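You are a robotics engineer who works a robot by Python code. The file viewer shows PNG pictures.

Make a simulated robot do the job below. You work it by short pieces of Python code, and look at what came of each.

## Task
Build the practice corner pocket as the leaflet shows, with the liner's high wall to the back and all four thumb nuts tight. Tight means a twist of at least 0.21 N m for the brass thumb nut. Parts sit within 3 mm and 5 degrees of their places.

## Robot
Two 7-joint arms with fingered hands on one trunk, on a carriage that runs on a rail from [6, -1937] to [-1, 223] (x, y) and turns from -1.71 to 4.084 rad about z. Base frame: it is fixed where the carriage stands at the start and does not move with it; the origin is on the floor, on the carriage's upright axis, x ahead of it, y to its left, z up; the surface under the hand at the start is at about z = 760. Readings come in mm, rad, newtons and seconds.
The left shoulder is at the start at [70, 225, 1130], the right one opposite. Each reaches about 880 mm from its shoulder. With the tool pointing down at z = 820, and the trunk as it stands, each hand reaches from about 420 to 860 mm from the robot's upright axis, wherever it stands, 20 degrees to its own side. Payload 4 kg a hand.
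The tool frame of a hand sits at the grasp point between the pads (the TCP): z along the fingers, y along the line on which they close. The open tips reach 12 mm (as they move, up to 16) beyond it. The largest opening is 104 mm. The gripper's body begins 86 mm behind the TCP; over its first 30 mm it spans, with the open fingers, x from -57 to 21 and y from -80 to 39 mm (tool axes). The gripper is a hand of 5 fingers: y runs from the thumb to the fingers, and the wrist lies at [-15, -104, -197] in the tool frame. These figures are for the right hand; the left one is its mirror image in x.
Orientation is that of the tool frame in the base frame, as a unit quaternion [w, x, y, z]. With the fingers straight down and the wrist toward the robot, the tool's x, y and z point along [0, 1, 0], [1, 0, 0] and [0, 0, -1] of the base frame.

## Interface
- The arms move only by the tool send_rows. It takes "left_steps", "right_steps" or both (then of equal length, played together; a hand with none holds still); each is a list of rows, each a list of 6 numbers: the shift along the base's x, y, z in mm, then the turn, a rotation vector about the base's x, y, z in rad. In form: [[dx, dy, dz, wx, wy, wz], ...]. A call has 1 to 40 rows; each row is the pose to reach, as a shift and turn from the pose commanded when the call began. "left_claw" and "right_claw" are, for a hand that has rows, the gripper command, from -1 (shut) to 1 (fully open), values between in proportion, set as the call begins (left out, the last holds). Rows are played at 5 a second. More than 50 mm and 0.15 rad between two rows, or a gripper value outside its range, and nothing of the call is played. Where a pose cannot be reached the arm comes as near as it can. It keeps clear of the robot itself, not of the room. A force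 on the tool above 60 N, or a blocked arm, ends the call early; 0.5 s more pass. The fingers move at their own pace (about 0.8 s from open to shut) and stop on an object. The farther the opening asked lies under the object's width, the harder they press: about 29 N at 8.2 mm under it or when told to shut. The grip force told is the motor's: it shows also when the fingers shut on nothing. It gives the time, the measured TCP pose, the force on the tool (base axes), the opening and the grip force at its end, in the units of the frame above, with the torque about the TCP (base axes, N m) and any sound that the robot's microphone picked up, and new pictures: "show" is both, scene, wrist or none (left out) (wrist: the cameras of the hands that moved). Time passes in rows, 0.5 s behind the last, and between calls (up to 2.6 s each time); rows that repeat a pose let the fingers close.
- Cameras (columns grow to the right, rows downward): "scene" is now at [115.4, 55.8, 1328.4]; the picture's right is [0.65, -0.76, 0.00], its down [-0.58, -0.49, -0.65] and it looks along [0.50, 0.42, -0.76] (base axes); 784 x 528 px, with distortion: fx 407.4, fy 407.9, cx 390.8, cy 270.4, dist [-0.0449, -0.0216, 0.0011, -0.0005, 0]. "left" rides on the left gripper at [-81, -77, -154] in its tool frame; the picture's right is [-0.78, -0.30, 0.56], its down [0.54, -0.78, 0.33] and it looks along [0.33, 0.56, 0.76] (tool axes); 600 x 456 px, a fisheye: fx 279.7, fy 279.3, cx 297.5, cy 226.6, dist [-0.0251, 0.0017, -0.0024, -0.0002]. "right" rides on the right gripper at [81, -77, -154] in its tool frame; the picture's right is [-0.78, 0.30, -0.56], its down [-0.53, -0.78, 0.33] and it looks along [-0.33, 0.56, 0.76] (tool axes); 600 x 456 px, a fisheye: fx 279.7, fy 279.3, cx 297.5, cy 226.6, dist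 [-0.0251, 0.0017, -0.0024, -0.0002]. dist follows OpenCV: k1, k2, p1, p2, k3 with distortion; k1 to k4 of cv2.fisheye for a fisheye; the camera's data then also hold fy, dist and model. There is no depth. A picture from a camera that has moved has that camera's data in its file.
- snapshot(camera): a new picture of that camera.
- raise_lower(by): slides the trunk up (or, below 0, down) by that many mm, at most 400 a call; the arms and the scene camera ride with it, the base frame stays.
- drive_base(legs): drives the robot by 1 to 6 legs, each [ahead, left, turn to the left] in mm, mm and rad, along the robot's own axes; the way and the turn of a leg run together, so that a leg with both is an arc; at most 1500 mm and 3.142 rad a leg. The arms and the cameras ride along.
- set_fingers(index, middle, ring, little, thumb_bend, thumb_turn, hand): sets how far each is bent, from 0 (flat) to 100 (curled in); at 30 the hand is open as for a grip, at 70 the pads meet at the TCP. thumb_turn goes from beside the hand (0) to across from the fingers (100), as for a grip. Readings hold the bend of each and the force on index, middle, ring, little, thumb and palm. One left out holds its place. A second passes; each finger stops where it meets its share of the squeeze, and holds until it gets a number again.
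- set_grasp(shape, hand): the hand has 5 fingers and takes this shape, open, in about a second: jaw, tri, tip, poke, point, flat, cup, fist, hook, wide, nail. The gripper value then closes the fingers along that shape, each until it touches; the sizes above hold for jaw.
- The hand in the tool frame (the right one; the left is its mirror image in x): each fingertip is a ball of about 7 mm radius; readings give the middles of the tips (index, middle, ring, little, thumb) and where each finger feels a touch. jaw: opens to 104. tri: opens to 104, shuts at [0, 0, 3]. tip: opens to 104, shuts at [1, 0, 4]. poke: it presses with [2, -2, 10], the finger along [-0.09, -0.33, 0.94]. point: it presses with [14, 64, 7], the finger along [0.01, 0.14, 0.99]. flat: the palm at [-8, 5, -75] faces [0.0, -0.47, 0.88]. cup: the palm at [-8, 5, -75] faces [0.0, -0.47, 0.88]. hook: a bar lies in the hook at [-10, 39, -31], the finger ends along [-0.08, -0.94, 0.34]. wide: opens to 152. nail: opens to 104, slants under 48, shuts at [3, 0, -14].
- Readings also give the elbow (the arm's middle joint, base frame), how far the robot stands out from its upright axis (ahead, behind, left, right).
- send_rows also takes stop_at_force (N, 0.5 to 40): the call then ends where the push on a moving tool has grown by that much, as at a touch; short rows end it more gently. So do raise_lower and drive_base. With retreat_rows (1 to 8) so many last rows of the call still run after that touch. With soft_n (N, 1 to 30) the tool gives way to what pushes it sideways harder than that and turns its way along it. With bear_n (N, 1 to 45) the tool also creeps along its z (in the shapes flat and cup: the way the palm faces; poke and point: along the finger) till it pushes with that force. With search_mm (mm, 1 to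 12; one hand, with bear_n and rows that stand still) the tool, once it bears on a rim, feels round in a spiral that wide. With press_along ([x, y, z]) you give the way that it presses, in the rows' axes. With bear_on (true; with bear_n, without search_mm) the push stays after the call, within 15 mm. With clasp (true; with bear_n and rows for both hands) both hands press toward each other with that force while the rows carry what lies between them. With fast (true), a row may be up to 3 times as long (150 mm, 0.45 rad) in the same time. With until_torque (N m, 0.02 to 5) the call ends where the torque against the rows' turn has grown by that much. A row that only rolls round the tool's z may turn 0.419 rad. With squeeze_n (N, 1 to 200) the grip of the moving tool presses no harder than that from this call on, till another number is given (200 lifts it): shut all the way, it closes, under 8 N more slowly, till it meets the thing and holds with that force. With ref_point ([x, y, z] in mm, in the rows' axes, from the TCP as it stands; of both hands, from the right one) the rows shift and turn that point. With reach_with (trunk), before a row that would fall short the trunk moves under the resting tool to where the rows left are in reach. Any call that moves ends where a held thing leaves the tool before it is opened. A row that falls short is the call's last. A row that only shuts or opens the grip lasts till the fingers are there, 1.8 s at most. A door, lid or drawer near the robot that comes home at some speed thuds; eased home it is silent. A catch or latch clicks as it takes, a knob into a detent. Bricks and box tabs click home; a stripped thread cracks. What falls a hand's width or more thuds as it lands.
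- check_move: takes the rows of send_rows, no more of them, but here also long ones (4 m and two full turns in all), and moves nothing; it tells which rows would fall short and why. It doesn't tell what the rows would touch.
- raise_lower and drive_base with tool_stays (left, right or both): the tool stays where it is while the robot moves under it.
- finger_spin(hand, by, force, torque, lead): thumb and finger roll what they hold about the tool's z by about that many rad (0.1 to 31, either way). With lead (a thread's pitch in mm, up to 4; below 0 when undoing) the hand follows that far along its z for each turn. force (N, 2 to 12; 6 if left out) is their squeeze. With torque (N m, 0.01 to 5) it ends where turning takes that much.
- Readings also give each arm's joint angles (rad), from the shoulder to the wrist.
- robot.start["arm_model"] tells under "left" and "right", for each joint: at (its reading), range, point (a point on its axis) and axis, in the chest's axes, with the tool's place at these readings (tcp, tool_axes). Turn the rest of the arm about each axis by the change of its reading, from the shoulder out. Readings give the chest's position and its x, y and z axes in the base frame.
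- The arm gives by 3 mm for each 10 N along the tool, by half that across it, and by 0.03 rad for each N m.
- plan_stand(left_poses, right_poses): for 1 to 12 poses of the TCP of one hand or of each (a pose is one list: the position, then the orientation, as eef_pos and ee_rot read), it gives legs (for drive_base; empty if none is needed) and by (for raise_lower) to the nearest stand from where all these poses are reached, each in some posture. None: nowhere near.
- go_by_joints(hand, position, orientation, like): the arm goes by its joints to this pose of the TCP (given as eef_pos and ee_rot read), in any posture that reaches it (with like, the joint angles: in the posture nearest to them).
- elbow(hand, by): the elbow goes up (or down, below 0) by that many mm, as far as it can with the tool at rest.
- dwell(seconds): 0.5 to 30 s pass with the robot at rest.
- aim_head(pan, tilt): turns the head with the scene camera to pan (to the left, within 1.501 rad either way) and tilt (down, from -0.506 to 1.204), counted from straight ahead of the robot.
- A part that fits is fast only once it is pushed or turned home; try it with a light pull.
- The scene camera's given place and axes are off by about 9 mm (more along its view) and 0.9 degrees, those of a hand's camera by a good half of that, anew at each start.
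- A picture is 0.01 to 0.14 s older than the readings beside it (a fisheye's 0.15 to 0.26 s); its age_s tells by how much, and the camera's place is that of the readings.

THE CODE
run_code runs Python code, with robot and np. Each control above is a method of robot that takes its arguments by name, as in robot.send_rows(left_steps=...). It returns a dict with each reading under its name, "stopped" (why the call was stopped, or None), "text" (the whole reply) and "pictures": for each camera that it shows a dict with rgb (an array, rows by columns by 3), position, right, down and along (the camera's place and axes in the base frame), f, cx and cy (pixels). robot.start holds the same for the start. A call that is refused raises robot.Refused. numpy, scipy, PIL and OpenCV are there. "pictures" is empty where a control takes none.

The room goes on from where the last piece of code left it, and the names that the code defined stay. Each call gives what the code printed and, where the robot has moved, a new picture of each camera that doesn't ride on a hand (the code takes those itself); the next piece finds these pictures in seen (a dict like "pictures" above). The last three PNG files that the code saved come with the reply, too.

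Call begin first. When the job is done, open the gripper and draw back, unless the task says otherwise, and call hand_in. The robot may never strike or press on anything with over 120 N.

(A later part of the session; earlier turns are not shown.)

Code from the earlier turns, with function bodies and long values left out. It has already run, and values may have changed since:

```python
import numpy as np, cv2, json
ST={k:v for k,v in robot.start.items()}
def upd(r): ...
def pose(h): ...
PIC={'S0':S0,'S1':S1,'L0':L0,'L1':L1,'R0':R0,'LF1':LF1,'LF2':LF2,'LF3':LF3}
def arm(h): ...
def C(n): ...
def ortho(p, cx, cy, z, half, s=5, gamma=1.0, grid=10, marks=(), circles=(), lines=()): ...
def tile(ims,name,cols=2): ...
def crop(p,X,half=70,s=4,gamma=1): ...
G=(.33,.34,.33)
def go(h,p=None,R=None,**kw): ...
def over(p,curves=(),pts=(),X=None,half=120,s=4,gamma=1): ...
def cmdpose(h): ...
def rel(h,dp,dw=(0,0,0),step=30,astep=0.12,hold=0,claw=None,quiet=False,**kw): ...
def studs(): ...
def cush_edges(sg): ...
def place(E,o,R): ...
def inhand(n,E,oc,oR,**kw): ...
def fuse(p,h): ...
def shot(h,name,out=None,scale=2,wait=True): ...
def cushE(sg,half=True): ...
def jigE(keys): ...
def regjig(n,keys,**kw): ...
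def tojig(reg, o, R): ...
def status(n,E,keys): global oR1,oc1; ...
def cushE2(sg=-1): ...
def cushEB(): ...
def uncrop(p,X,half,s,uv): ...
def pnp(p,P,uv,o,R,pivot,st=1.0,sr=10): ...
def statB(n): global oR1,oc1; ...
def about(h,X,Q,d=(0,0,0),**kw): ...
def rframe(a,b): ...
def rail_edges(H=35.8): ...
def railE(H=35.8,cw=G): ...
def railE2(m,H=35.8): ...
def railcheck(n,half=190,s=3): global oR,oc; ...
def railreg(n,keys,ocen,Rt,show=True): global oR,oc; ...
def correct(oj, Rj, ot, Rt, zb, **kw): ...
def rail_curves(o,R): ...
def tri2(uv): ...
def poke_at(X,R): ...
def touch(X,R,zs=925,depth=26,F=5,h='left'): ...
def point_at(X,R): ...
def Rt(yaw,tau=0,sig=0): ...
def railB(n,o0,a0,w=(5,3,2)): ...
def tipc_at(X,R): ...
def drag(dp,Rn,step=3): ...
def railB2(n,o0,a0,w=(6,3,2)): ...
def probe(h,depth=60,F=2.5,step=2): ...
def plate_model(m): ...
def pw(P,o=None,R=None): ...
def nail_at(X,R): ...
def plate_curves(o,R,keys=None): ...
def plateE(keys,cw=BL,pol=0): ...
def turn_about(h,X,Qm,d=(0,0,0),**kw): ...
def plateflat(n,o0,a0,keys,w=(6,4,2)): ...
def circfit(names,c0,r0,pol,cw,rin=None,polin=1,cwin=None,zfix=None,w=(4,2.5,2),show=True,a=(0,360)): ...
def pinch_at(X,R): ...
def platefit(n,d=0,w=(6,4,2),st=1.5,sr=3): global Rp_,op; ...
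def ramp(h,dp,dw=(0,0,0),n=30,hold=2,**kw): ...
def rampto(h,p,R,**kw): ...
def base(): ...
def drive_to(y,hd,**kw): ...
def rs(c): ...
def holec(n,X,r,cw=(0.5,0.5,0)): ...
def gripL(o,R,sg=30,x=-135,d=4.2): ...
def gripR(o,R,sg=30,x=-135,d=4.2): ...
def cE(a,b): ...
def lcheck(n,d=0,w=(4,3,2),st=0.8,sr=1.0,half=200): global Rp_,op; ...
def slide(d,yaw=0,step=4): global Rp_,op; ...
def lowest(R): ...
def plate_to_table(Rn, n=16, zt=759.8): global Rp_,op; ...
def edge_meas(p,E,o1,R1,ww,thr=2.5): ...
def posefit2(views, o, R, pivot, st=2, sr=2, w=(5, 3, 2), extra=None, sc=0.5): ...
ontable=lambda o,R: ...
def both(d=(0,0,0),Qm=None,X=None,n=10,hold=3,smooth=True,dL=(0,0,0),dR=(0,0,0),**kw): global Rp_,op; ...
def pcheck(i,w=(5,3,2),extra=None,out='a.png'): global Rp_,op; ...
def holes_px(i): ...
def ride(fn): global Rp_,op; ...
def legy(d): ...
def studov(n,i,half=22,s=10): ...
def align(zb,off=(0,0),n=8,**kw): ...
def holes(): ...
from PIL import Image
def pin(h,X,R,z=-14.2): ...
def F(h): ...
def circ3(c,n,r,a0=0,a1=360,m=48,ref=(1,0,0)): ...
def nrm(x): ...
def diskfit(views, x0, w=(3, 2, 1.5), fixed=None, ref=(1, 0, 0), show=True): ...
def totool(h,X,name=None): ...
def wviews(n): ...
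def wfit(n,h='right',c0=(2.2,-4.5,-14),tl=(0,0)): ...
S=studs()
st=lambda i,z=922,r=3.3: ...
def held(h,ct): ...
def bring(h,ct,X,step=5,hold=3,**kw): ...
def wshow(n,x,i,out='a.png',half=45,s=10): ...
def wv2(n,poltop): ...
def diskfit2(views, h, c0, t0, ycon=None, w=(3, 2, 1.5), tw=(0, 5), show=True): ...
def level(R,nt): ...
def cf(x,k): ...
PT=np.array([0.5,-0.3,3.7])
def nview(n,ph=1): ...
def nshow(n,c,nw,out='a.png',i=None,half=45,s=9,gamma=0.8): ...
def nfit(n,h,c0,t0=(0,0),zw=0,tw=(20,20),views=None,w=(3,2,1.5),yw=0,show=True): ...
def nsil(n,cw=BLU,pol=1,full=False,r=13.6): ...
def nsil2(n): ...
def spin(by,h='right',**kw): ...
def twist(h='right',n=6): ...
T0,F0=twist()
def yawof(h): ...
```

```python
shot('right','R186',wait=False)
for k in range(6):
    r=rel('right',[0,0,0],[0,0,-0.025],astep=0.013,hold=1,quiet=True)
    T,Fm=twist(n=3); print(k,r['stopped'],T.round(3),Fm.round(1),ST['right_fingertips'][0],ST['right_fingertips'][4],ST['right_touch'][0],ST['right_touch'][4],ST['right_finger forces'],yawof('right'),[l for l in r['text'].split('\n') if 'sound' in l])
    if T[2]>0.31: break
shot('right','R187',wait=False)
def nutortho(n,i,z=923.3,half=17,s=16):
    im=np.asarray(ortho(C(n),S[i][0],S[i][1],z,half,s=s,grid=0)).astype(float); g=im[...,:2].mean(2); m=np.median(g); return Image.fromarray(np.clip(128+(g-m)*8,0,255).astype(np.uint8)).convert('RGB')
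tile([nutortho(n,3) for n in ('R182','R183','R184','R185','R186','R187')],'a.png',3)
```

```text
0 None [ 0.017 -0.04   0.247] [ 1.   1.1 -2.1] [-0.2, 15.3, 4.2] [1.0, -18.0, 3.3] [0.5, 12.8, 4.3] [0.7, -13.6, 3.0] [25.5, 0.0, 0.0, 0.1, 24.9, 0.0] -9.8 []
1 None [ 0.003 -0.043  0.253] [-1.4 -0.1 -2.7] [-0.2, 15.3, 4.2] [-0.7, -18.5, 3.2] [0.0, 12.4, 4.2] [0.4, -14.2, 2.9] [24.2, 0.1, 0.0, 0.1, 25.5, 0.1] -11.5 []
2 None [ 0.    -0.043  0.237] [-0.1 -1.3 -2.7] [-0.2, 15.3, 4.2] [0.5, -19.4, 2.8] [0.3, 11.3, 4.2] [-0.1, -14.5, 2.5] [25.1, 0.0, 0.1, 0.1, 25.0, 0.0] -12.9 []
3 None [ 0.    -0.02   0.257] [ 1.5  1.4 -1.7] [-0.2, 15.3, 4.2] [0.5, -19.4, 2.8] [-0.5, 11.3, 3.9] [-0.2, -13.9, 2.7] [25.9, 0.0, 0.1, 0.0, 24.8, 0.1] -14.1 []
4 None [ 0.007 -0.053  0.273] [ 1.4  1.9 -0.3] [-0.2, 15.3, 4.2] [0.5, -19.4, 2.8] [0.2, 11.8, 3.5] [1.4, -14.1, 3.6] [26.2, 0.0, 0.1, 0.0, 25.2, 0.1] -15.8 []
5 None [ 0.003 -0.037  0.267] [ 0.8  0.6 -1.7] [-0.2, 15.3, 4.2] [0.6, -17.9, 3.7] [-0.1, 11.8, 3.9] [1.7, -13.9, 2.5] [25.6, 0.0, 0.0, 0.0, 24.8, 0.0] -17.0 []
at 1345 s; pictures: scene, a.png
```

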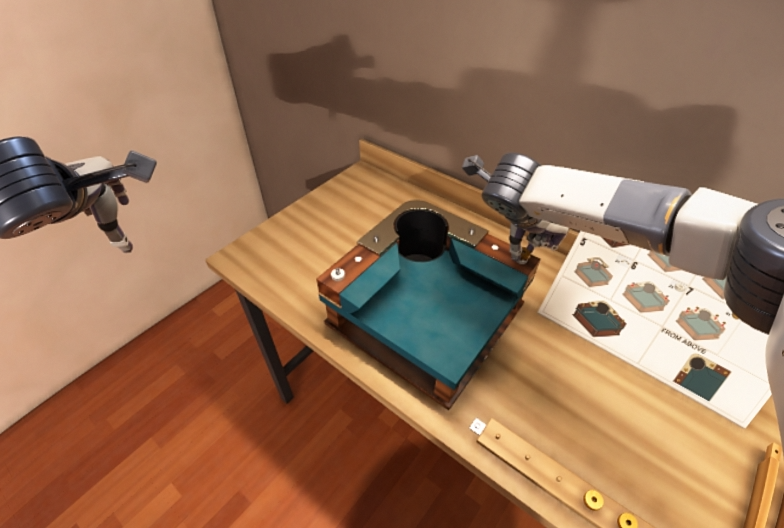

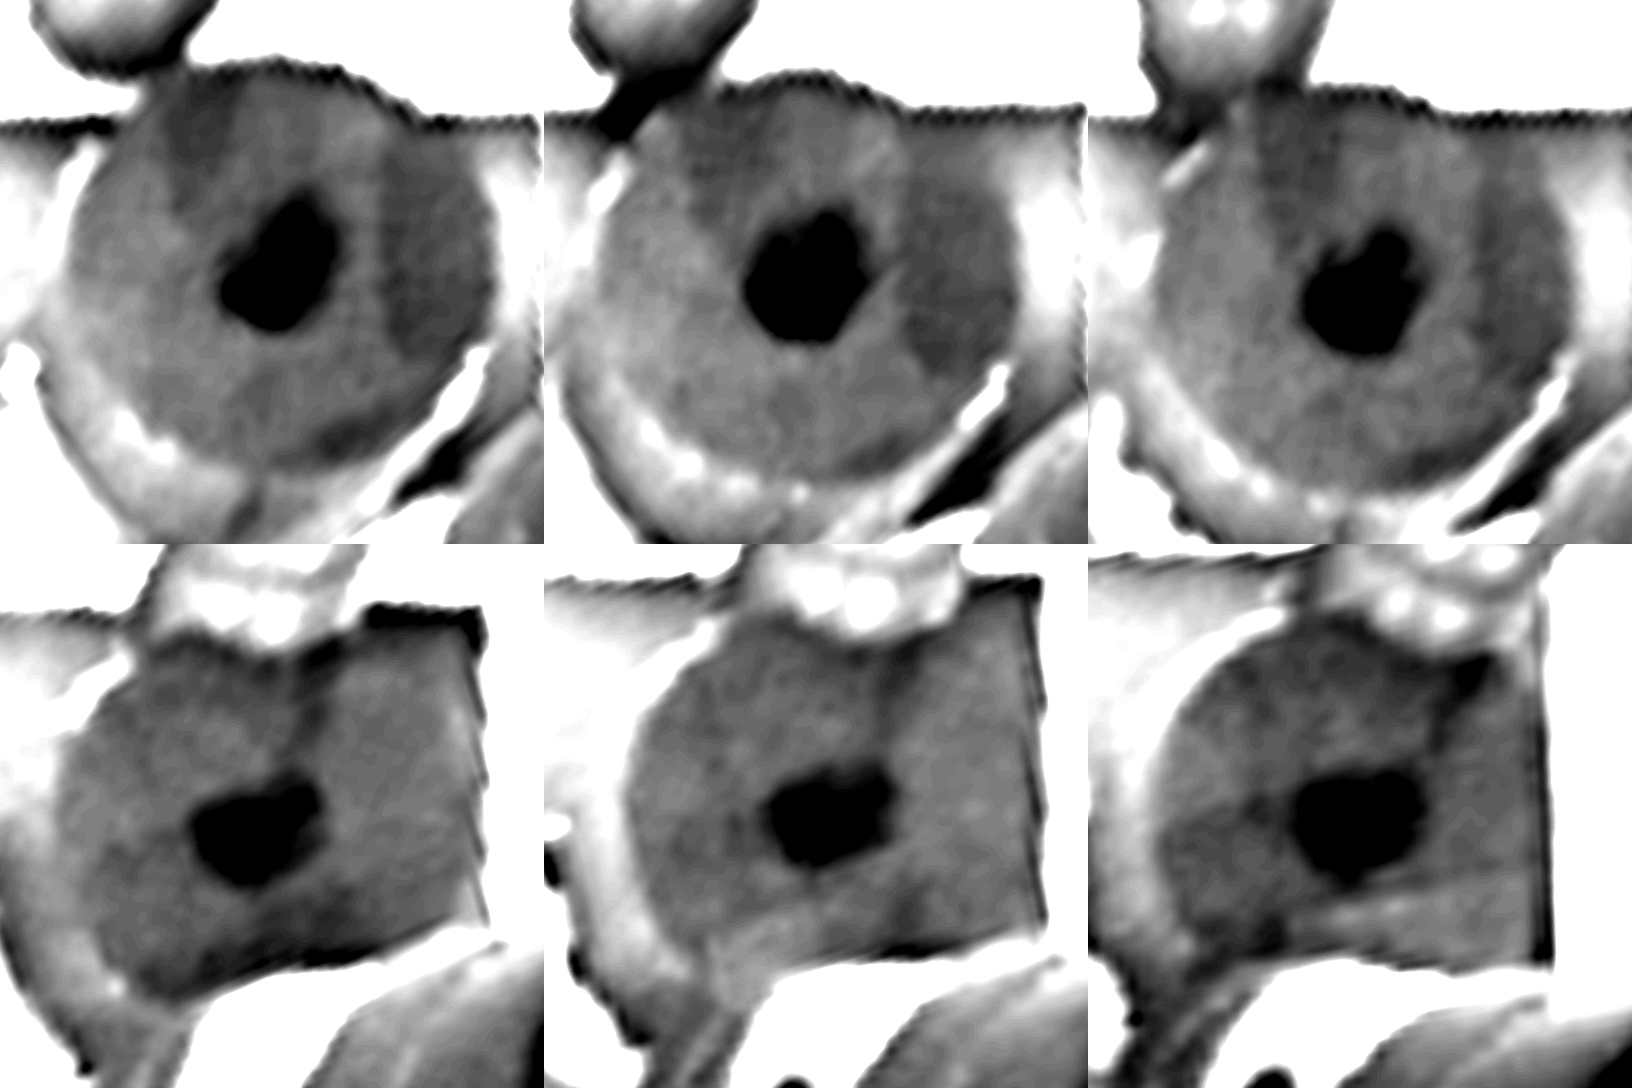

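```python
rel('right',[0,0,0],hold=4,claw=-1,squeeze_n=200)
for k in range(5):
    r=rel('right',[0,0,0],[0,0,-0.03],astep=0.015,hold=1,quiet=True)
    T,Fm=twist(n=3); print(k,r['stopped'],T.round(3),Fm.round(1),ST['right_fingertips'][0],ST['right_fingertips'][4],ST['right_touch'][0],ST['right_touch'][4],ST['right_finger forces'],yawof('right'),[l for l in r['text'].split('\n') if 'sound' in l])
    if T[2]>0.31: break
arm('right')
```

```text
right t 1345.8 stop None pos [698.5, 435.4, 923.6] q [0.003, 0.804, 0.595, 0.001] F [1.2, 1.1, -1.4] T [-0.03, -0.07, 0.22] w 15.1 gf 28.8 ff [28.7, 0.0, 0.0, 0.0, 27.8, 0.0]
  >> right_touch: [[-0.3, 11.4, 3.7], -, -, -, [1.1, -14.3, 2.9]]
0 None [-0.023 -0.073  0.26 ] [ 1.5  1.3 -0.3] [-0.2, 15.3, 4.2] [0.4, -18.1, 2.8] [-1.0, 12.2, 4.1] [2.1, -14.1, 3.1] [29.7, 0.0, 0.0, 0.1, 28.5, 0.1] -18.7 []
1 None [-0.003 -0.063  0.277] [ 2.8  0.9 -1.5] [-0.2, 15.3, 4.2] [0.4, -18.1, 2.8] [0.1, 11.4, 4.3] [0.2, -13.8, 3.5] [30.3, 0.0, 0.0, 0.1, 28.0, 0.0] -20.5 []
2 None [ 0.    -0.053  0.277] [ 1.3  1.8 -2.1] [-0.2, 15.3, 4.2] [0.4, -18.1, 2.8] [-0.1, 12.1, 3.8] [0.2, -13.5, 3.2] [29.6, 0.0, 0.0, 0.0, 28.6, 0.0] -22.0 []
3 None [ 0.007 -0.033  0.29 ] [ 1.1  1.5 -2.1] [-0.2, 15.3, 4.2] [0.7, -17.0, 2.0] [0.5, 11.2, 3.3] [1.0, -13.6, 2.9] [29.1, 0.1, 0.0, 0.1, 28.6, 0.0] -23.9 []
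4 None [-0.027 -0.043  0.307] [-0.8 -0.8 -2.6] [-0.2, 15.3, 4.2] [0.3, -18.7, 2.2] [0.1, 11.9, 4.1] [1.6, -13.9, 2.9] [28.2, 0.1, 0.1, 0.0, 29.1, 0.0] -25.6 []
  elbow [503.5, 173.4, 1216.2] q [1.517, 0.328, -1.868, 1.077, -2.1, 1.45, -1.223] chest [-0.8, 215.1, 1238.2]
at 1357 s; pictures: scene
```

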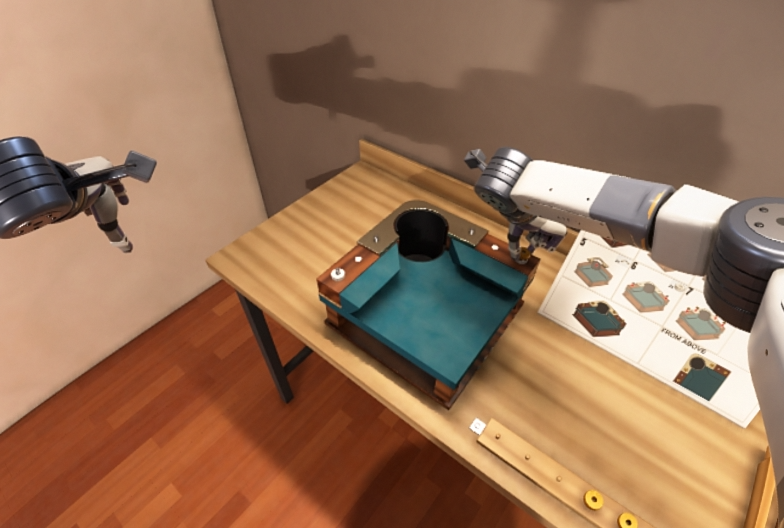

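```python
rel('right',[0,0,0],hold=5,claw=-0.1)
rel('right',[0,0,35],step=8,hold=0)
go('right',[660,400,975],Rt(-10,0,0),step=20,hold=1)
shot('right','R188')
go('right',[480,230,930],Rt(-25,0,0),step=40)
Rn=Rt(-35,0,0); N2=np.array([430.3,144.5,785.5])
go('right',N2+[0,0,50]-Rn@PT,Rn,step=30)
go('right',N2+[0,0,14]-Rn@PT,Rn,step=12,hold=2)
shot('right','R189')
xt,cw_,nw=nfit('R189','right',totool('right',N2,'R189'),zw=10,tw=(100,100),views=nsil('R189')); print(cw_,ST['right_fingertips'],ST['right_grip_width'])
tile([crop(C('R188'),[698,436,918],half=45,s=9,gamma=0.7),over(C('R189'),[circ3(cw_,nw,13.6)[0],circ3(cw_-8.7*nw,nw,13.6)[0]],X=cw_,half=45,s=9)],'a.png')
```

```text
right t 1359.6 stop None pos [698.8, 435.4, 925.2] q [-0.002, 0.849, 0.529, 0.002] F [-0.8, 0.0, -0.2] T [-0.01, 0.01, -0.01] w 47.1 gf 0.1 ff [0.0, 0.1, 0.1, 0.0, 0.0, 0.0]
right t 1361.1 stop None pos [698.9, 434.4, 960.8] q [-0.002, 0.849, 0.528, 0.002] F [0.0, -0.1, -1.0] T [-0.01, -0.02, -0.01] w 47.1 gf 0.0 ff [0.1, 0.1, 0.1, 0.0, 0.1, 0.1]
right t 1362.4 stop None pos [659.6, 400.1, 974.5] q [0.001, 0.77, 0.639, -0.001] F [0.8, -0.5, -0.4] T [0.02, 0.03, -0.01] w 47.1 gf 0.0 ff [0.0, 0.1, 0.0, 0.0, 0.1, 0.1]
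  elbow [520.1, 95.4, 1256.5] q [1.644, 0.559, -1.874, 1.518, -2.135, 1.449, -1.302] chest [-0.4, 216.1, 1237.6]
right t 1364.9 stop None pos [479.5, 229.2, 932.0] q [-0.001, 0.843, 0.538, 0.0] F [-0.2, -0.4, -0.4] T [0.02, 0.03, 0.0] w 47.1 gf 0.0 ff [0.1, 0.1, 0.1, 0.0, 0.1, 0.0]
  elbow [513.6, -11.7, 1227.0] q [1.555, 0.881, -1.981, 2.337, -2.243, 1.812, -0.602] chest [-1.0, 215.2, 1237.3]
right t 1366.4 stop None pos [428.7, 142.8, 840.2] q [-0.001, 0.887, 0.461, 0.0] F [0.3, 0.4, 0.1] T [-0.05, 0.02, -0.04] w 47.1 gf 0.0 ff [0.1, 0.0, 0.0, 0.1, 0.1, 0.0]
  elbow [495.4, -52.3, 1176.9] q [1.318, 0.976, -2.182, 2.389, -2.513, 1.782, -0.298] chest [-0.4, 215.1, 1237.3]
right t 1367.5 stop None pos [430.1, 142.4, 804.3] q [-0.001, 0.887, 0.461, 0.0] F [0.0, 0.4, -0.7] T [-0.01, 0.04, 0.02] w 47.1 gf 0.0 ff [0.0, 0.0, 0.0, 0.1, 0.0, 0.0]
  elbow [496.6, -38.4, 1155.2] q [1.243, 0.929, -2.201, 2.293, -2.571, 1.726, -0.272] chest [-0.4, 215.0, 1237.3]
fit [ 0.18 -0.28 18.39 -0.    0.  ] rms 0.52 [(19, 0.7), (20, 0.24)]
[430.03  142.859 785.492] [[-0.2, 31.1, 4.7], [-9.3, -4.2, -46.2], [-24.4, -7.0, -56.4], [-35.9, -8.2, -62.1], [-0.6, -32.2, 3.2]] 47.1
at 1368 s; pictures: scene, a.png
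```

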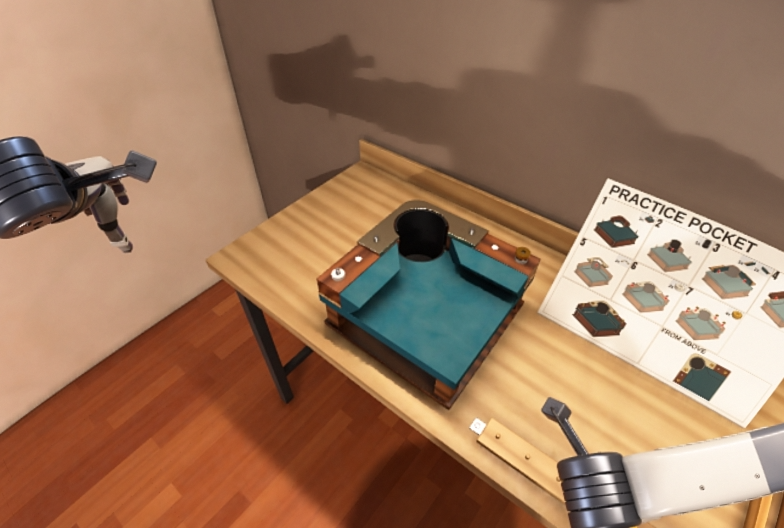

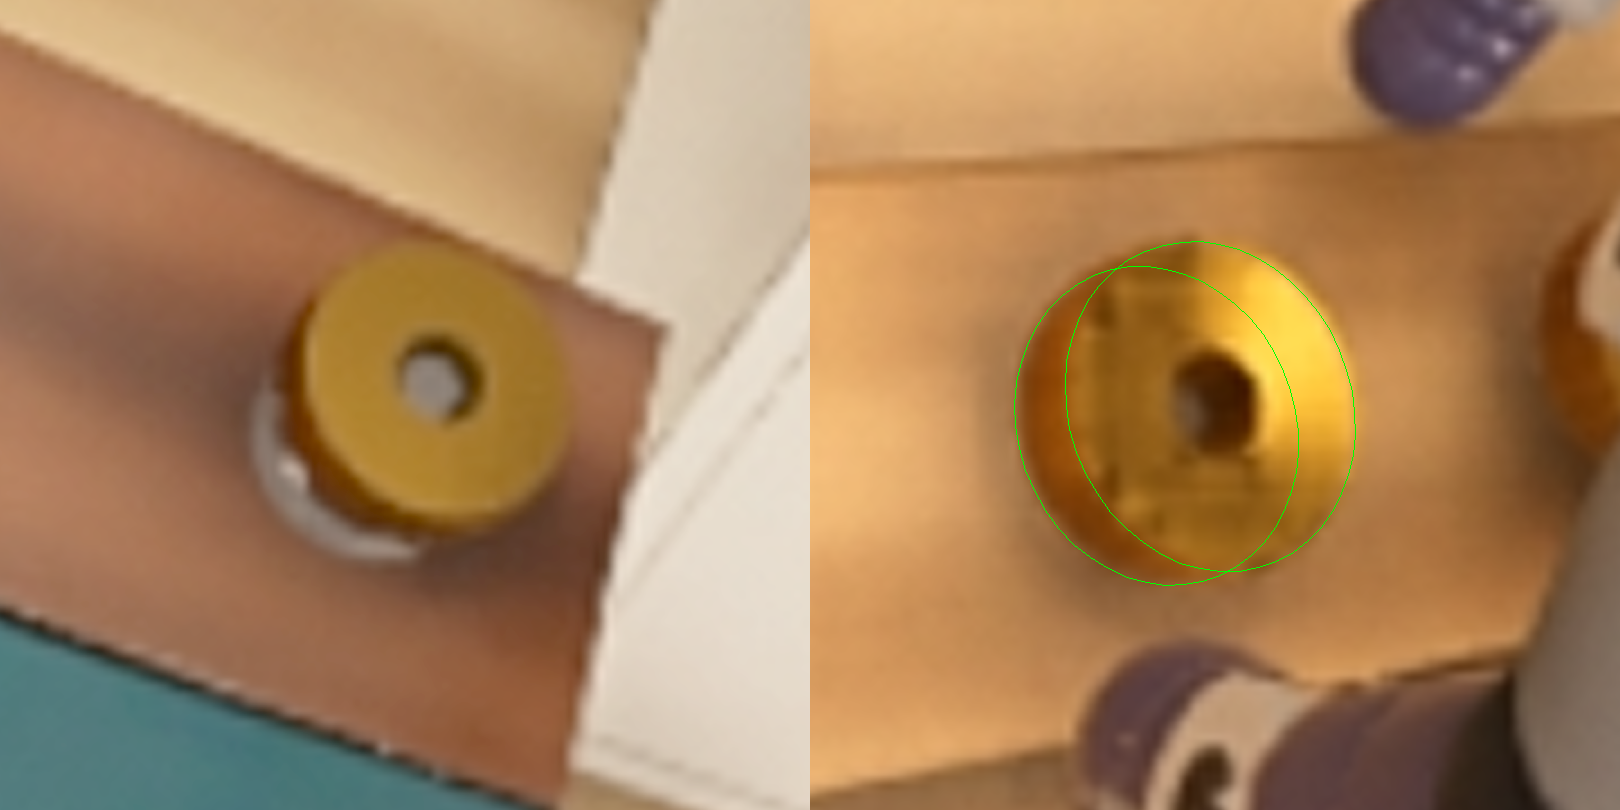

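```python
def picknut(N,i):
    bring('right',PT,N+[0,0,-3.8],step=3,hold=3,stop_at_force=2.5,quiet=True)
    n='R%d'%i; shot('right',n)
    xt,cw_,nw=nfit(n,'right',totool('right',N,n),zw=10,tw=(100,100)); print('nut in tool',xt[:3].round(2),cw_.round(1))
    e=xt[:3]-[0.1,0.2,-0.3]
    if np.linalg.norm(e[:2])>1.0 or abs(e[2])>1.0:
        rel('right',PIC[n]['tcp'][1]@e*0.8,step=2,hold=2,quiet=True); shot('right',n)
        xt,cw_,nw=nfit(n,'right',totool('right',N,n),zw=10,tw=(100,100)); print('nut in tool',xt[:3].round(2),cw_.round(1))
    rel('right',[0,0,0],hold=7,claw=-1,squeeze_n=6)
    assert 20<ST['right_grip_width']<28
    rel('right',[0,0,12],step=3,hold=1,quiet=True)
    rel('right',[0,0,20],step=8,hold=1)
    n='R%d'%(i+1); shot('right',n); xt,cw_,nw=nfit(n,'right',xt[:3],zw=10,tw=(1,1)); print(xt.round(2),ST['right_fingertips'])
    nshow(n,cw_,nw); return xt
xt=picknut(np.array([430.2,143.6,785.5]),190)
```

```text
fit [ 0.39 -1.37 -1.15 -0.    0.  ] rms 0.23 [(20, 0.17), (20, 0.15)]
nut in tool [ 0.39 -1.37 -1.15] [430.  144.7 785.5]
fit [ 0.79  0.49 -0.6  -0.    0.  ] rms 0.21 [(20, 0.19), (20, 0.12)]
nut in tool [ 0.79  0.49 -0.6 ] [429.5 144.6 785.5]
right t 1375.2 stop None pos [429.7, 143.9, 786.6] q [0.0, 0.887, 0.461, 0.0] F [2.2, -2.4, -0.2] T [0.0, 0.02, 0.0] w 21.1 gf 6.4 ff [7.2, 0.0, 0.1, 0.0, 4.4, 0.0]
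  >> right_touch: [[-0.3, 11.8, 3.7], -, -, -, [2.1, -13.8, 3.4]]
right t 1377.6 stop None pos [427.2, 144.2, 819.0] q [-0.001, 0.887, 0.461, 0.0] F [-1.1, -1.2, -0.9] T [0.0, 0.0, 0.03] w 20.2 gf 3.1 ff [3.2, 0.0, 0.0, 0.1, 3.3, 0.0]
  >> right_touch: [[-1.2, 11.3, 4.6], -, -, -, [1.4, -14.9, 3.1]]
fit [ 0.47 -2.51 -0.6  -0.07 -0.01] rms 0.23 [(20, 0.09), (20, 0.03)]
[ 0.47 -2.51 -0.6  -0.07 -0.01] [[-0.4, 16.5, 5.1], [-8.1, -4.0, -52.6], [-24.6, -6.0, -61.3], [-35.7, -7.9, -67.0], [-0.3, -22.5, 3.3]]
at 1378 s; pictures: scene, a.png
```

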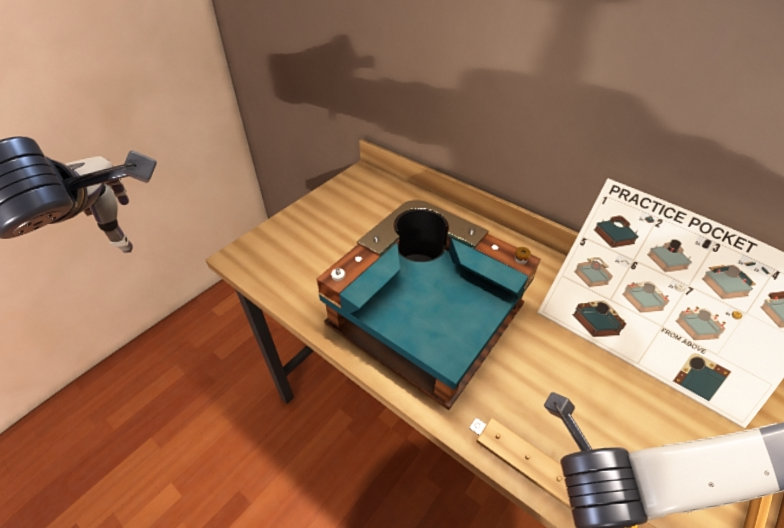

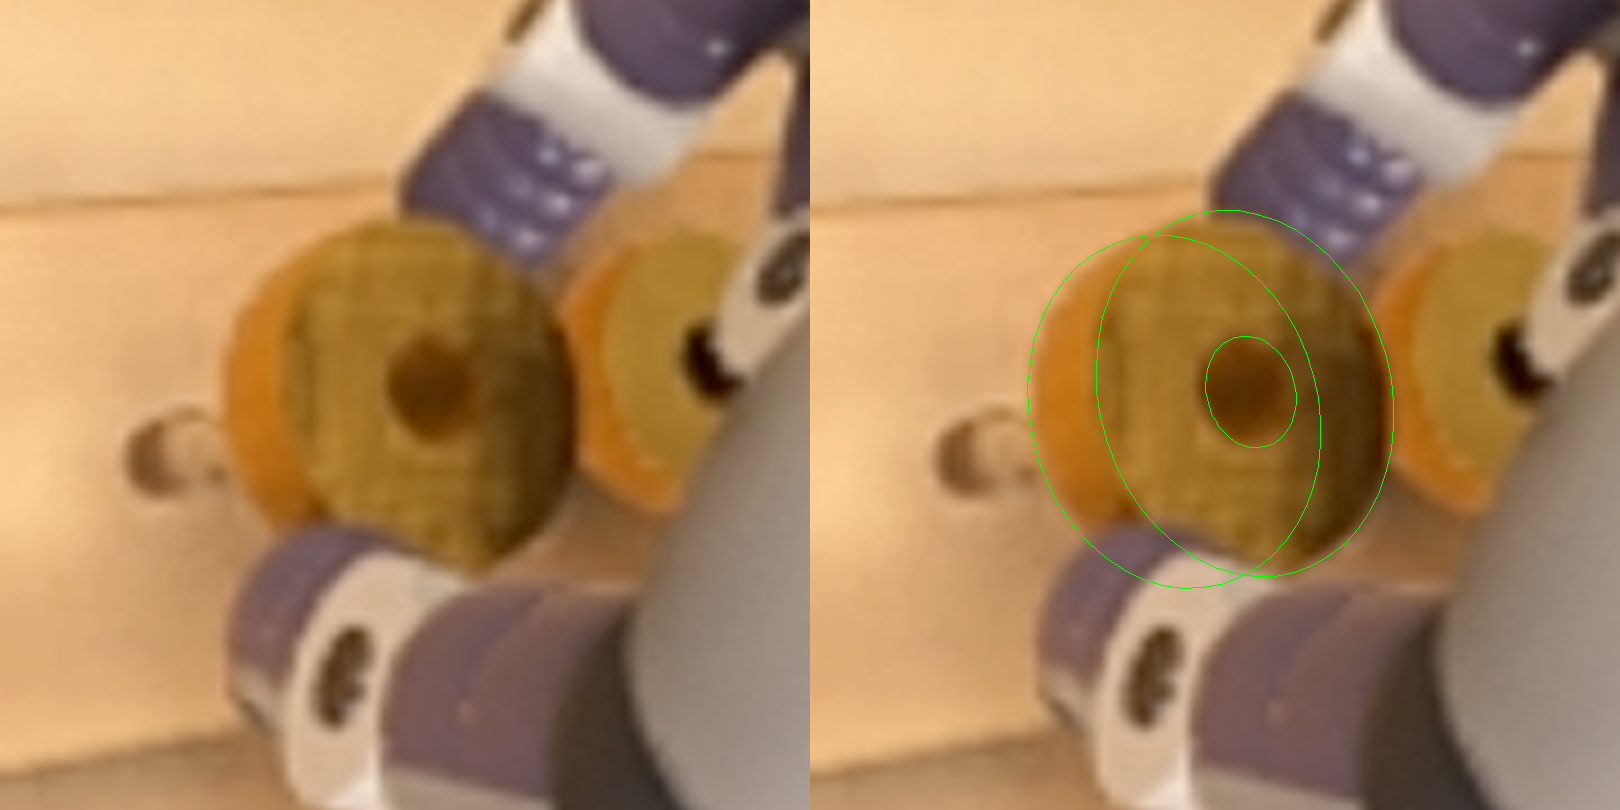

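```python
rel('right',[0,0,0],hold=5,claw=-1,squeeze_n=7)
shot('right','R192')
def nsil3(n): return nsil(n)+[(n,(0,4.1,0,360,24),1,G)]
xt,cw_,nw=nfit('R192','right',xt[:3],zw=10,tw=(1,1),views=nsil3('R192')); print(xt.round(3),ST['right_fingertips'],ST['right_touch'])
nfit('R178','right',[-0.2,0.9,-0.56],zw=10,tw=(1,1),views=nsil3('R178'))
nshow('R192',cw_,nw)
```

```text
right t 1379.4 stop None pos [427.1, 144.1, 818.6] q [-0.001, 0.887, 0.461, 0.0] F [0.6, 0.5, -0.2] T [-0.02, 0.02, 0.01] w 20.2 gf 2.9 ff [3.3, 0.1, 0.0, 0.0, 3.3, 0.0]
  >> right_touch: [[-0.6, 11.6, 5.7], -, -, -, [1.5, -15.0, 3.2]]
fit [ 0.83 -2.62 -0.59 -0.02  0.01] rms 0.39 [(20, 0.14), (20, 0.36), (23, 0.11)]
[ 0.83  -2.624 -0.587 -0.017  0.009] [[-0.4, 16.5, 5.1], [-8.1, -4.0, -52.6], [-24.6, -6.0, -61.3], [-35.7, -7.9, -67.0], [-0.3, -22.5, 3.3]] [[-0.2, 10.9, 5.1], None, None, None, [1.1, -15.2, 3.3]]
fit [-0.12  0.83 -0.55  0.01  0.04] rms 0.31 [(20, 0.11), (20, 0.22), (24, 0.11)]
at 1380 s; pictures: scene, a.png
```

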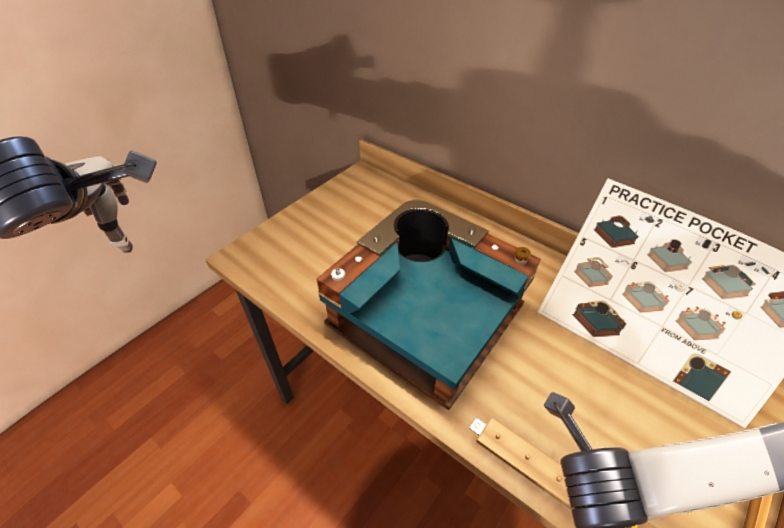

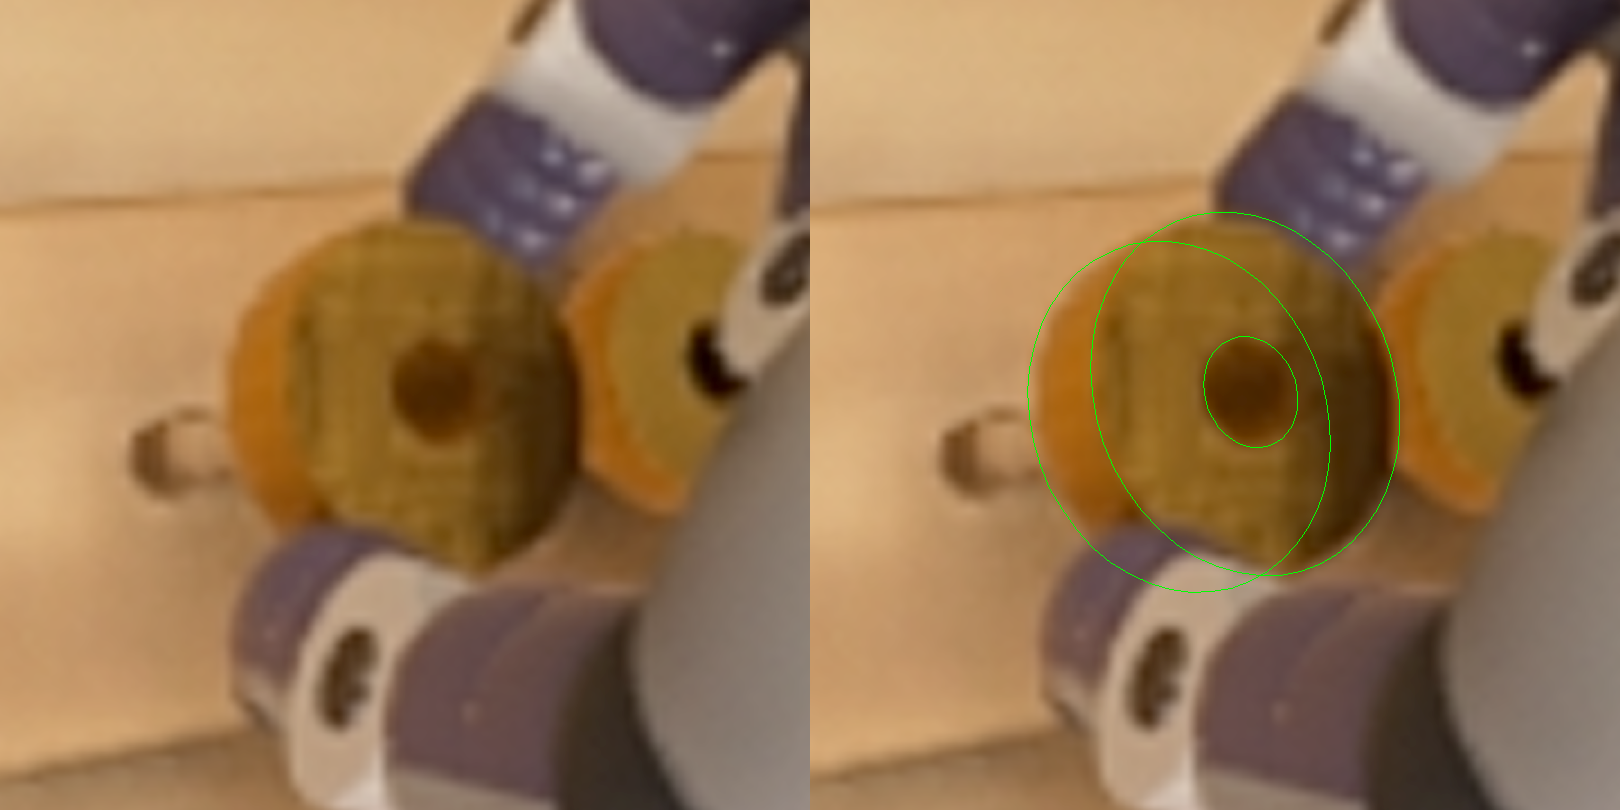

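```python
rel('right',[0,0,0],hold=6,claw=-0.9,squeeze_n=10)
upd(robot.dwell(seconds=2))
shot('right','R193')
xt,cw_,nw=nfit('R193','right',xt[:3],zw=10,tw=(1,1),views=nsil3('R193')); print(xt.round(3),ST['right_fingertips'],ST['right_touch'],ST['right_finger forces'],F('right'))
```

```text
right t 1381.6 stop None pos [427.1, 144.1, 818.6] q [-0.001, 0.887, 0.461, 0.0] F [-0.5, 0.3, -0.2] T [-0.01, 0.0, -0.02] w 20.9 gf 5.0 ff [4.4, 0.1, 0.0, 0.1, 4.4, 0.1]
  >> right_touch: [[-1.0, 11.2, 3.4], -, -, -, [1.2, -16.4, 3.5]]
fit [ 0.81 -2.54 -0.58  0.05  0.01] rms 0.37 [(17, 0.22), (20, 0.38), (22, 0.14)]
[ 0.812 -2.54  -0.578  0.047  0.014] [[-0.3, 14.6, 3.6], [-7.6, -3.5, -56.3], [-25.1, -5.4, -62.6], [-37.0, -6.8, -68.1], [0.1, -21.0, 3.8]] [[-1.5, 10.7, 4.2], None, None, None, [0.9, -16.0, 3.4]] [4.4, 0.0, 0.0, 0.1, 4.4, 0.1] [ 0.07  0.15 -0.46]
at 1384 s; pictures: scene
```

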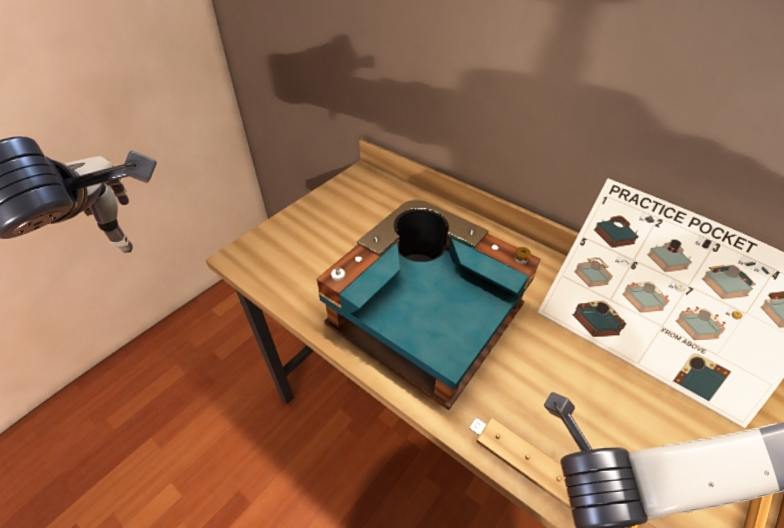

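```python
ct=np.array([0.8,-2.5,-0.6])
go('right',[470,220,900],None,step=25)
go('right',[600,340,970],Rt(-5,0,0),step=25)
Rs=Rt(30,0,0)
go('right',np.array([696,528,957])-Rs@ct,Rs,step=20,hold=2)
shot('right','R194')
def inhand(names,ct,out='a.png',i=None,half=50,s=8):
    ims=[]
    for n in names:
        p,R=PIC[n]['tcp']; c=p+R@ct; nn=R@[0,0,-1.]
        ims.append(over(C(n),[circ3(c,nn,13.4)[0],circ3(c,nn,4.2)[0],circ3(c-8.7*nn,nn,13.4)[0]]+([st(i,921),st(i,909,4)] if i is not None else []),X=c,half=half,s=s,gamma=0.65))
    tile(ims,out)
print(ST['right_touch'],ST['right_finger forces'])
inhand(['R193','R194'],ct,i=2,half=56,s=7)
```

```text
right t 1385.6 stop None pos [470.9, 220.1, 901.1] q [-0.001, 0.887, 0.461, -0.001] F [-0.1, 0.0, 0.4] T [0.01, -0.01, 0.01] w 20.9 gf 5.1 ff [4.3, 0.0, 0.0, 0.1, 4.4, 0.0]
  >> right_touch: [[-1.3, 10.4, 3.5], -, -, -, [0.7, -16.1, 3.3]]
  elbow [515.0, -1.1, 1203.5] q [1.466, 0.845, -1.988, 2.276, -2.222, 1.84, -0.422] chest [-1.9, 216.1, 1239.7]
right t 1387.7 stop None pos [601.5, 339.8, 970.4] q [0.002, 0.738, 0.675, 0.001] F [0.4, -0.3, -0.9] T [0.0, 0.01, 0.0] w 21.0 gf 4.4 ff [4.4, 0.0, 0.0, 0.0, 4.4, 0.0]
  >> right_touch: [[-1.2, 10.7, 3.4], -, -, -, [1.6, -15.1, 2.5]]
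  elbow [520.0, 25.4, 1255.6] q [1.662, 0.763, -1.904, 1.894, -2.224, 1.487, -1.222] chest [-1.7, 215.6, 1239.7]
right t 1390.7 stop None pos [698.8, 528.5, 956.5] q [0.002, 0.503, 0.864, 0.0] F [-0.5, 0.3, -1.7] T [0.02, 0.0, 0.02] w 19.7 gf 4.1 ff [4.4, 0.0, 0.1, 0.1, 4.4, 0.1]
  >> right_touch: [[-0.6, 11.5, 3.7], -, -, -, [1.4, -15.0, 3.0]]
  elbow [503.9, 173.1, 1229.8] q [1.541, 0.33, -1.829, 1.025, -2.009, 0.908, -2.133] chest [-0.6, 214.9, 1242.2]
[[-1.2, 10.2, 4.1], None, None, None, [0.7, -15.2, 2.6]] [4.3, 0.0, 0.1, 0.0, 4.3, 0.1]
at 1391 s; pictures: scene, a.png
```

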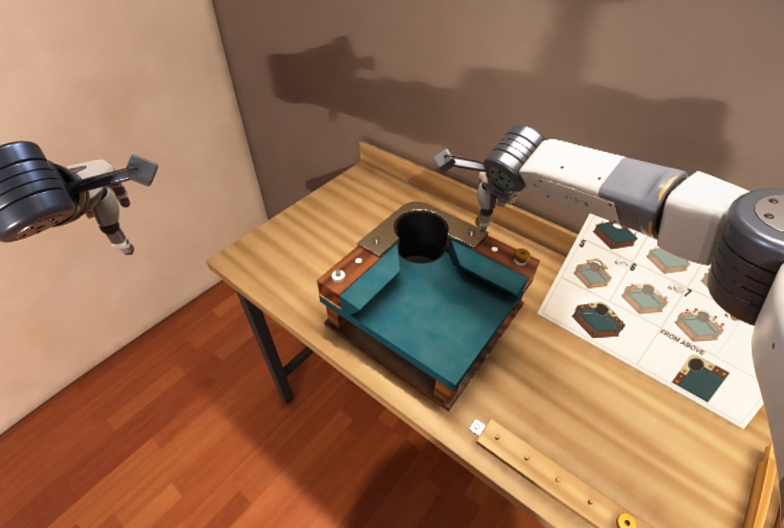

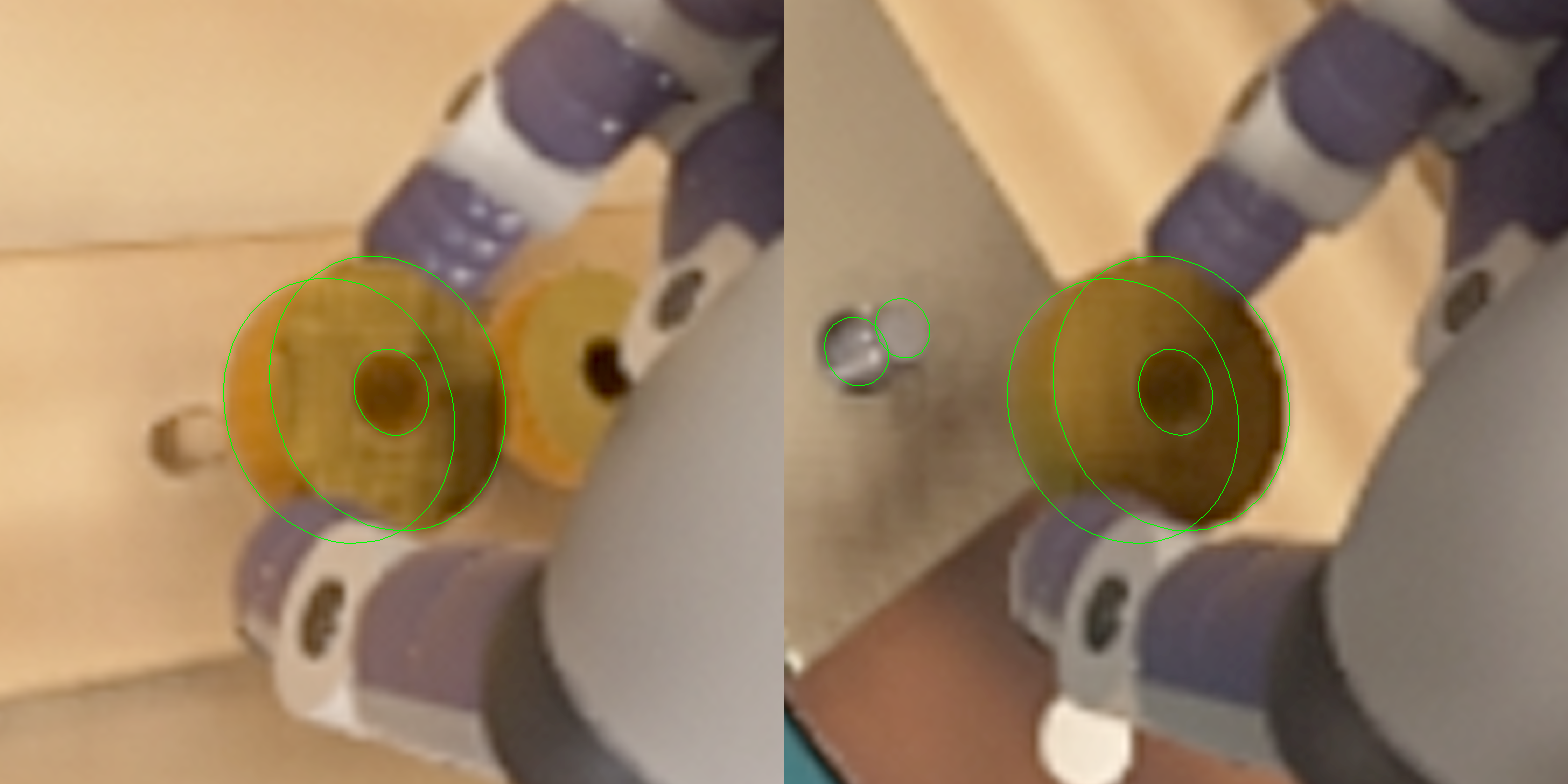

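```python
def setnut(T,ct,i,k):
    T=np.asarray(T,float)
    bring('right',ct,[*T,946],quiet=True)
    bring('right',ct,[*T,938],step=3,quiet=True)
    n='R%d'%k; shot('right',n); p,R=PIC[n]['tcp']; print((p+R@ct).round(1),held('right',ct).round(1))
    e=T-(p+R@ct)[:2]
    rel('right',[0.7*e[0],0.7*e[1],-0.5],hold=1,quiet=True)
    r=rel('right',[0,0,-12],step=0.8,hold=2,stop_at_force=2)
    print(held('right',ct).round(1),F('right'))
    n='R%d'%(k+1); shot('right',n); p,R=PIC[n]['tcp']; print((p+R@ct).round(1)); nshow(n,p+R@ct,R@[0,0,-1.],i=i,gamma=0.6)
Rs=Rt(42,0,0)
go('right',np.array([696,540,952])-Rs@ct,Rs,step=20,hold=1)
setnut([695.9,546.0],ct,2,195)
```

```text
right t 1392.2 stop None pos [699.9, 542.0, 950.4] q [0.002, 0.405, 0.914, -0.002] F [-0.1, -0.3, -0.4] T [0.02, -0.03, -0.02] w 20.0 gf 4.2 ff [4.3, 0.0, 0.0, 0.0, 4.3, 0.0]
  >> right_touch: [[-1.3, 10.9, 4.8], -, -, -, [0.8, -15.3, 3.7]]
  elbow [502.5, 174.7, 1220.7] q [1.508, 0.319, -1.785, 0.944, -1.881, 0.801, -2.468] chest [-0.6, 215.2, 1242.2]
[697.2 546.9 937. ] [696.3 547.1 938.2]
right t 1398.6 stop stopped in row 12 (right hand): the force on the tool changed by as much as was asked; the commanded pose now lies on the row's line, as far along as the tool got pos [696.9, 545.5, 928.5] q [0.003, 0.406, 0.914, -0.001] F [0.4, -1.1, -0.8] T [-0.01, 0.04, 0.01] w 20.5 gf 5.8 ff [4.7, 0.0, 0.0, 0.0, 5.6, 0.0]
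  >> right_touch: [[0.3, 11.9, 3.7], -, -, -, [1.6, -16.9, 3.3]] | stopped in row 12 (right hand): the force on the tool changed by as much as was asked; the commanded pose now lies on the row's line, as far along as the tool got
[694.5 544.4 929.1] [ 0.02  0.01 -0.81]
[695.1 545.  928.9]
at 1399 s; pictures: scene, a.png
```

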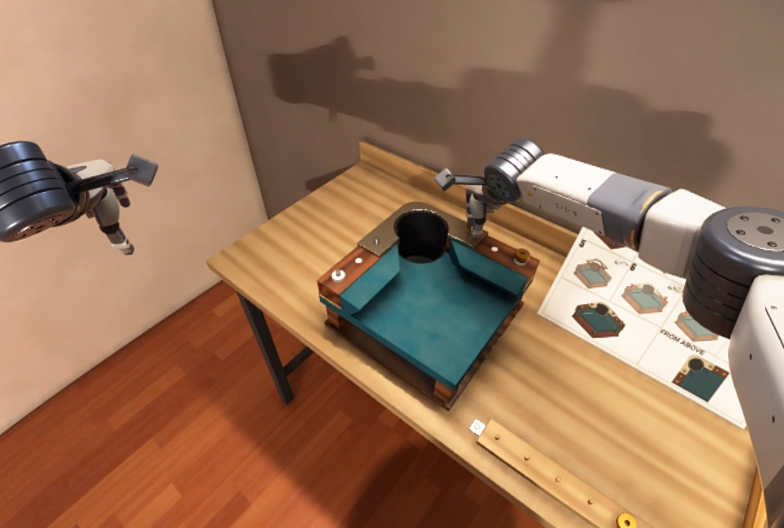

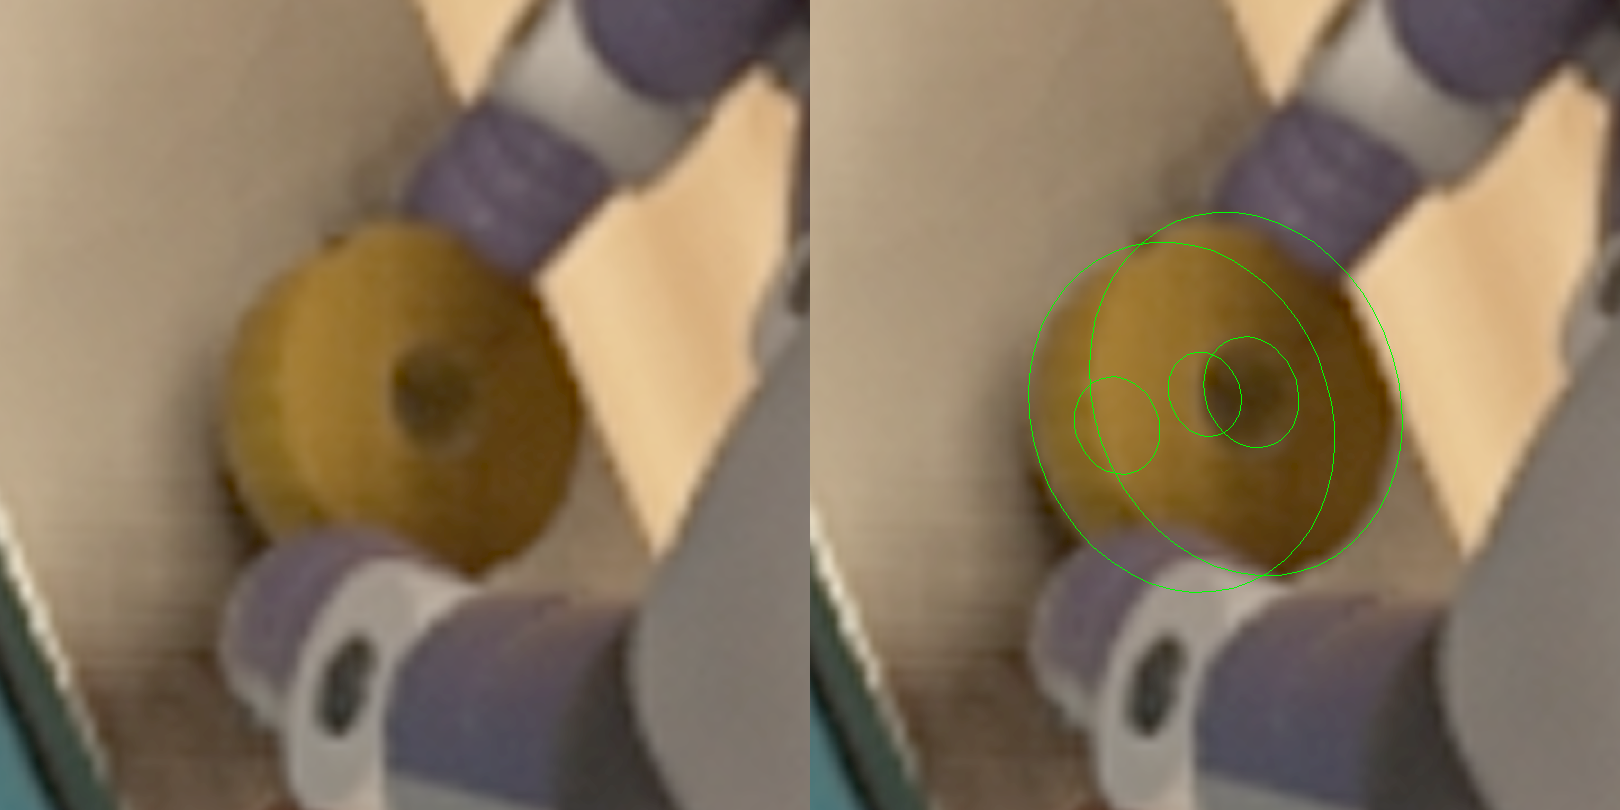

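```python
rel('right',[0,0,0],hold=4,claw=-0.3,quiet=True)
R=cmdpose('right')[1]; d=R@np.array([0.6,-2.5,0]); rel('right',[d[0],d[1],-0.3],step=2,hold=2)
shot('right','R197'); xt,cw_,nw=nfit('R197','right',totool('right',[695.9,546,928.7],'R197'),zw=10,tw=(100,100),views=nsil3('R197')); print(cw_)
spin(12.5,force=6,torque=0.1,lead=1.4)
shot('right','R198'); xt,cw_,nw=nfit('R198','right',totool('right',[695.9,546,926],'R198'),zw=10,tw=(100,100),views=nsil3('R198')); print(cw_)
tile([crop(C(n),[696,546,918],half=45,s=6,gamma=0.7) for n in ('R196','R197','R198')],'a.png',3)
```

```text
right t 1401.8 stop None pos [695.7, 547.8, 926.4] q [0.002, 0.406, 0.914, -0.001] F [-0.4, -0.1, 0.5] T [0.0, -0.01, 0.02] w 39.0 gf 0.0 ff [0.0, 0.0, 0.0, 0.0, 0.0, 0.0]
fit [ 0.78 -2.09 -2.03 -0.    0.  ] rms 0.49 [(19, 0.31), (14, 0.43), (21, 0.5)]
[694.336 546.551 928.684]
t 1440.9 [696.2 545.  925. ] w 25.6 F [0.3, -1.0, -0.1] T [0.0, 0.02, -0.03] | fingers rolled: 12.531 ; strokes: 18 | stop None []
fit [ 1.39 -1.19 -1.31 -0.    0.  ] rms 0.44 [(13, 0.28), (20, 0.5), (20, 0.14)]
[694.409 545.099 925.991]
at 1442 s; pictures: scene, a.png
```

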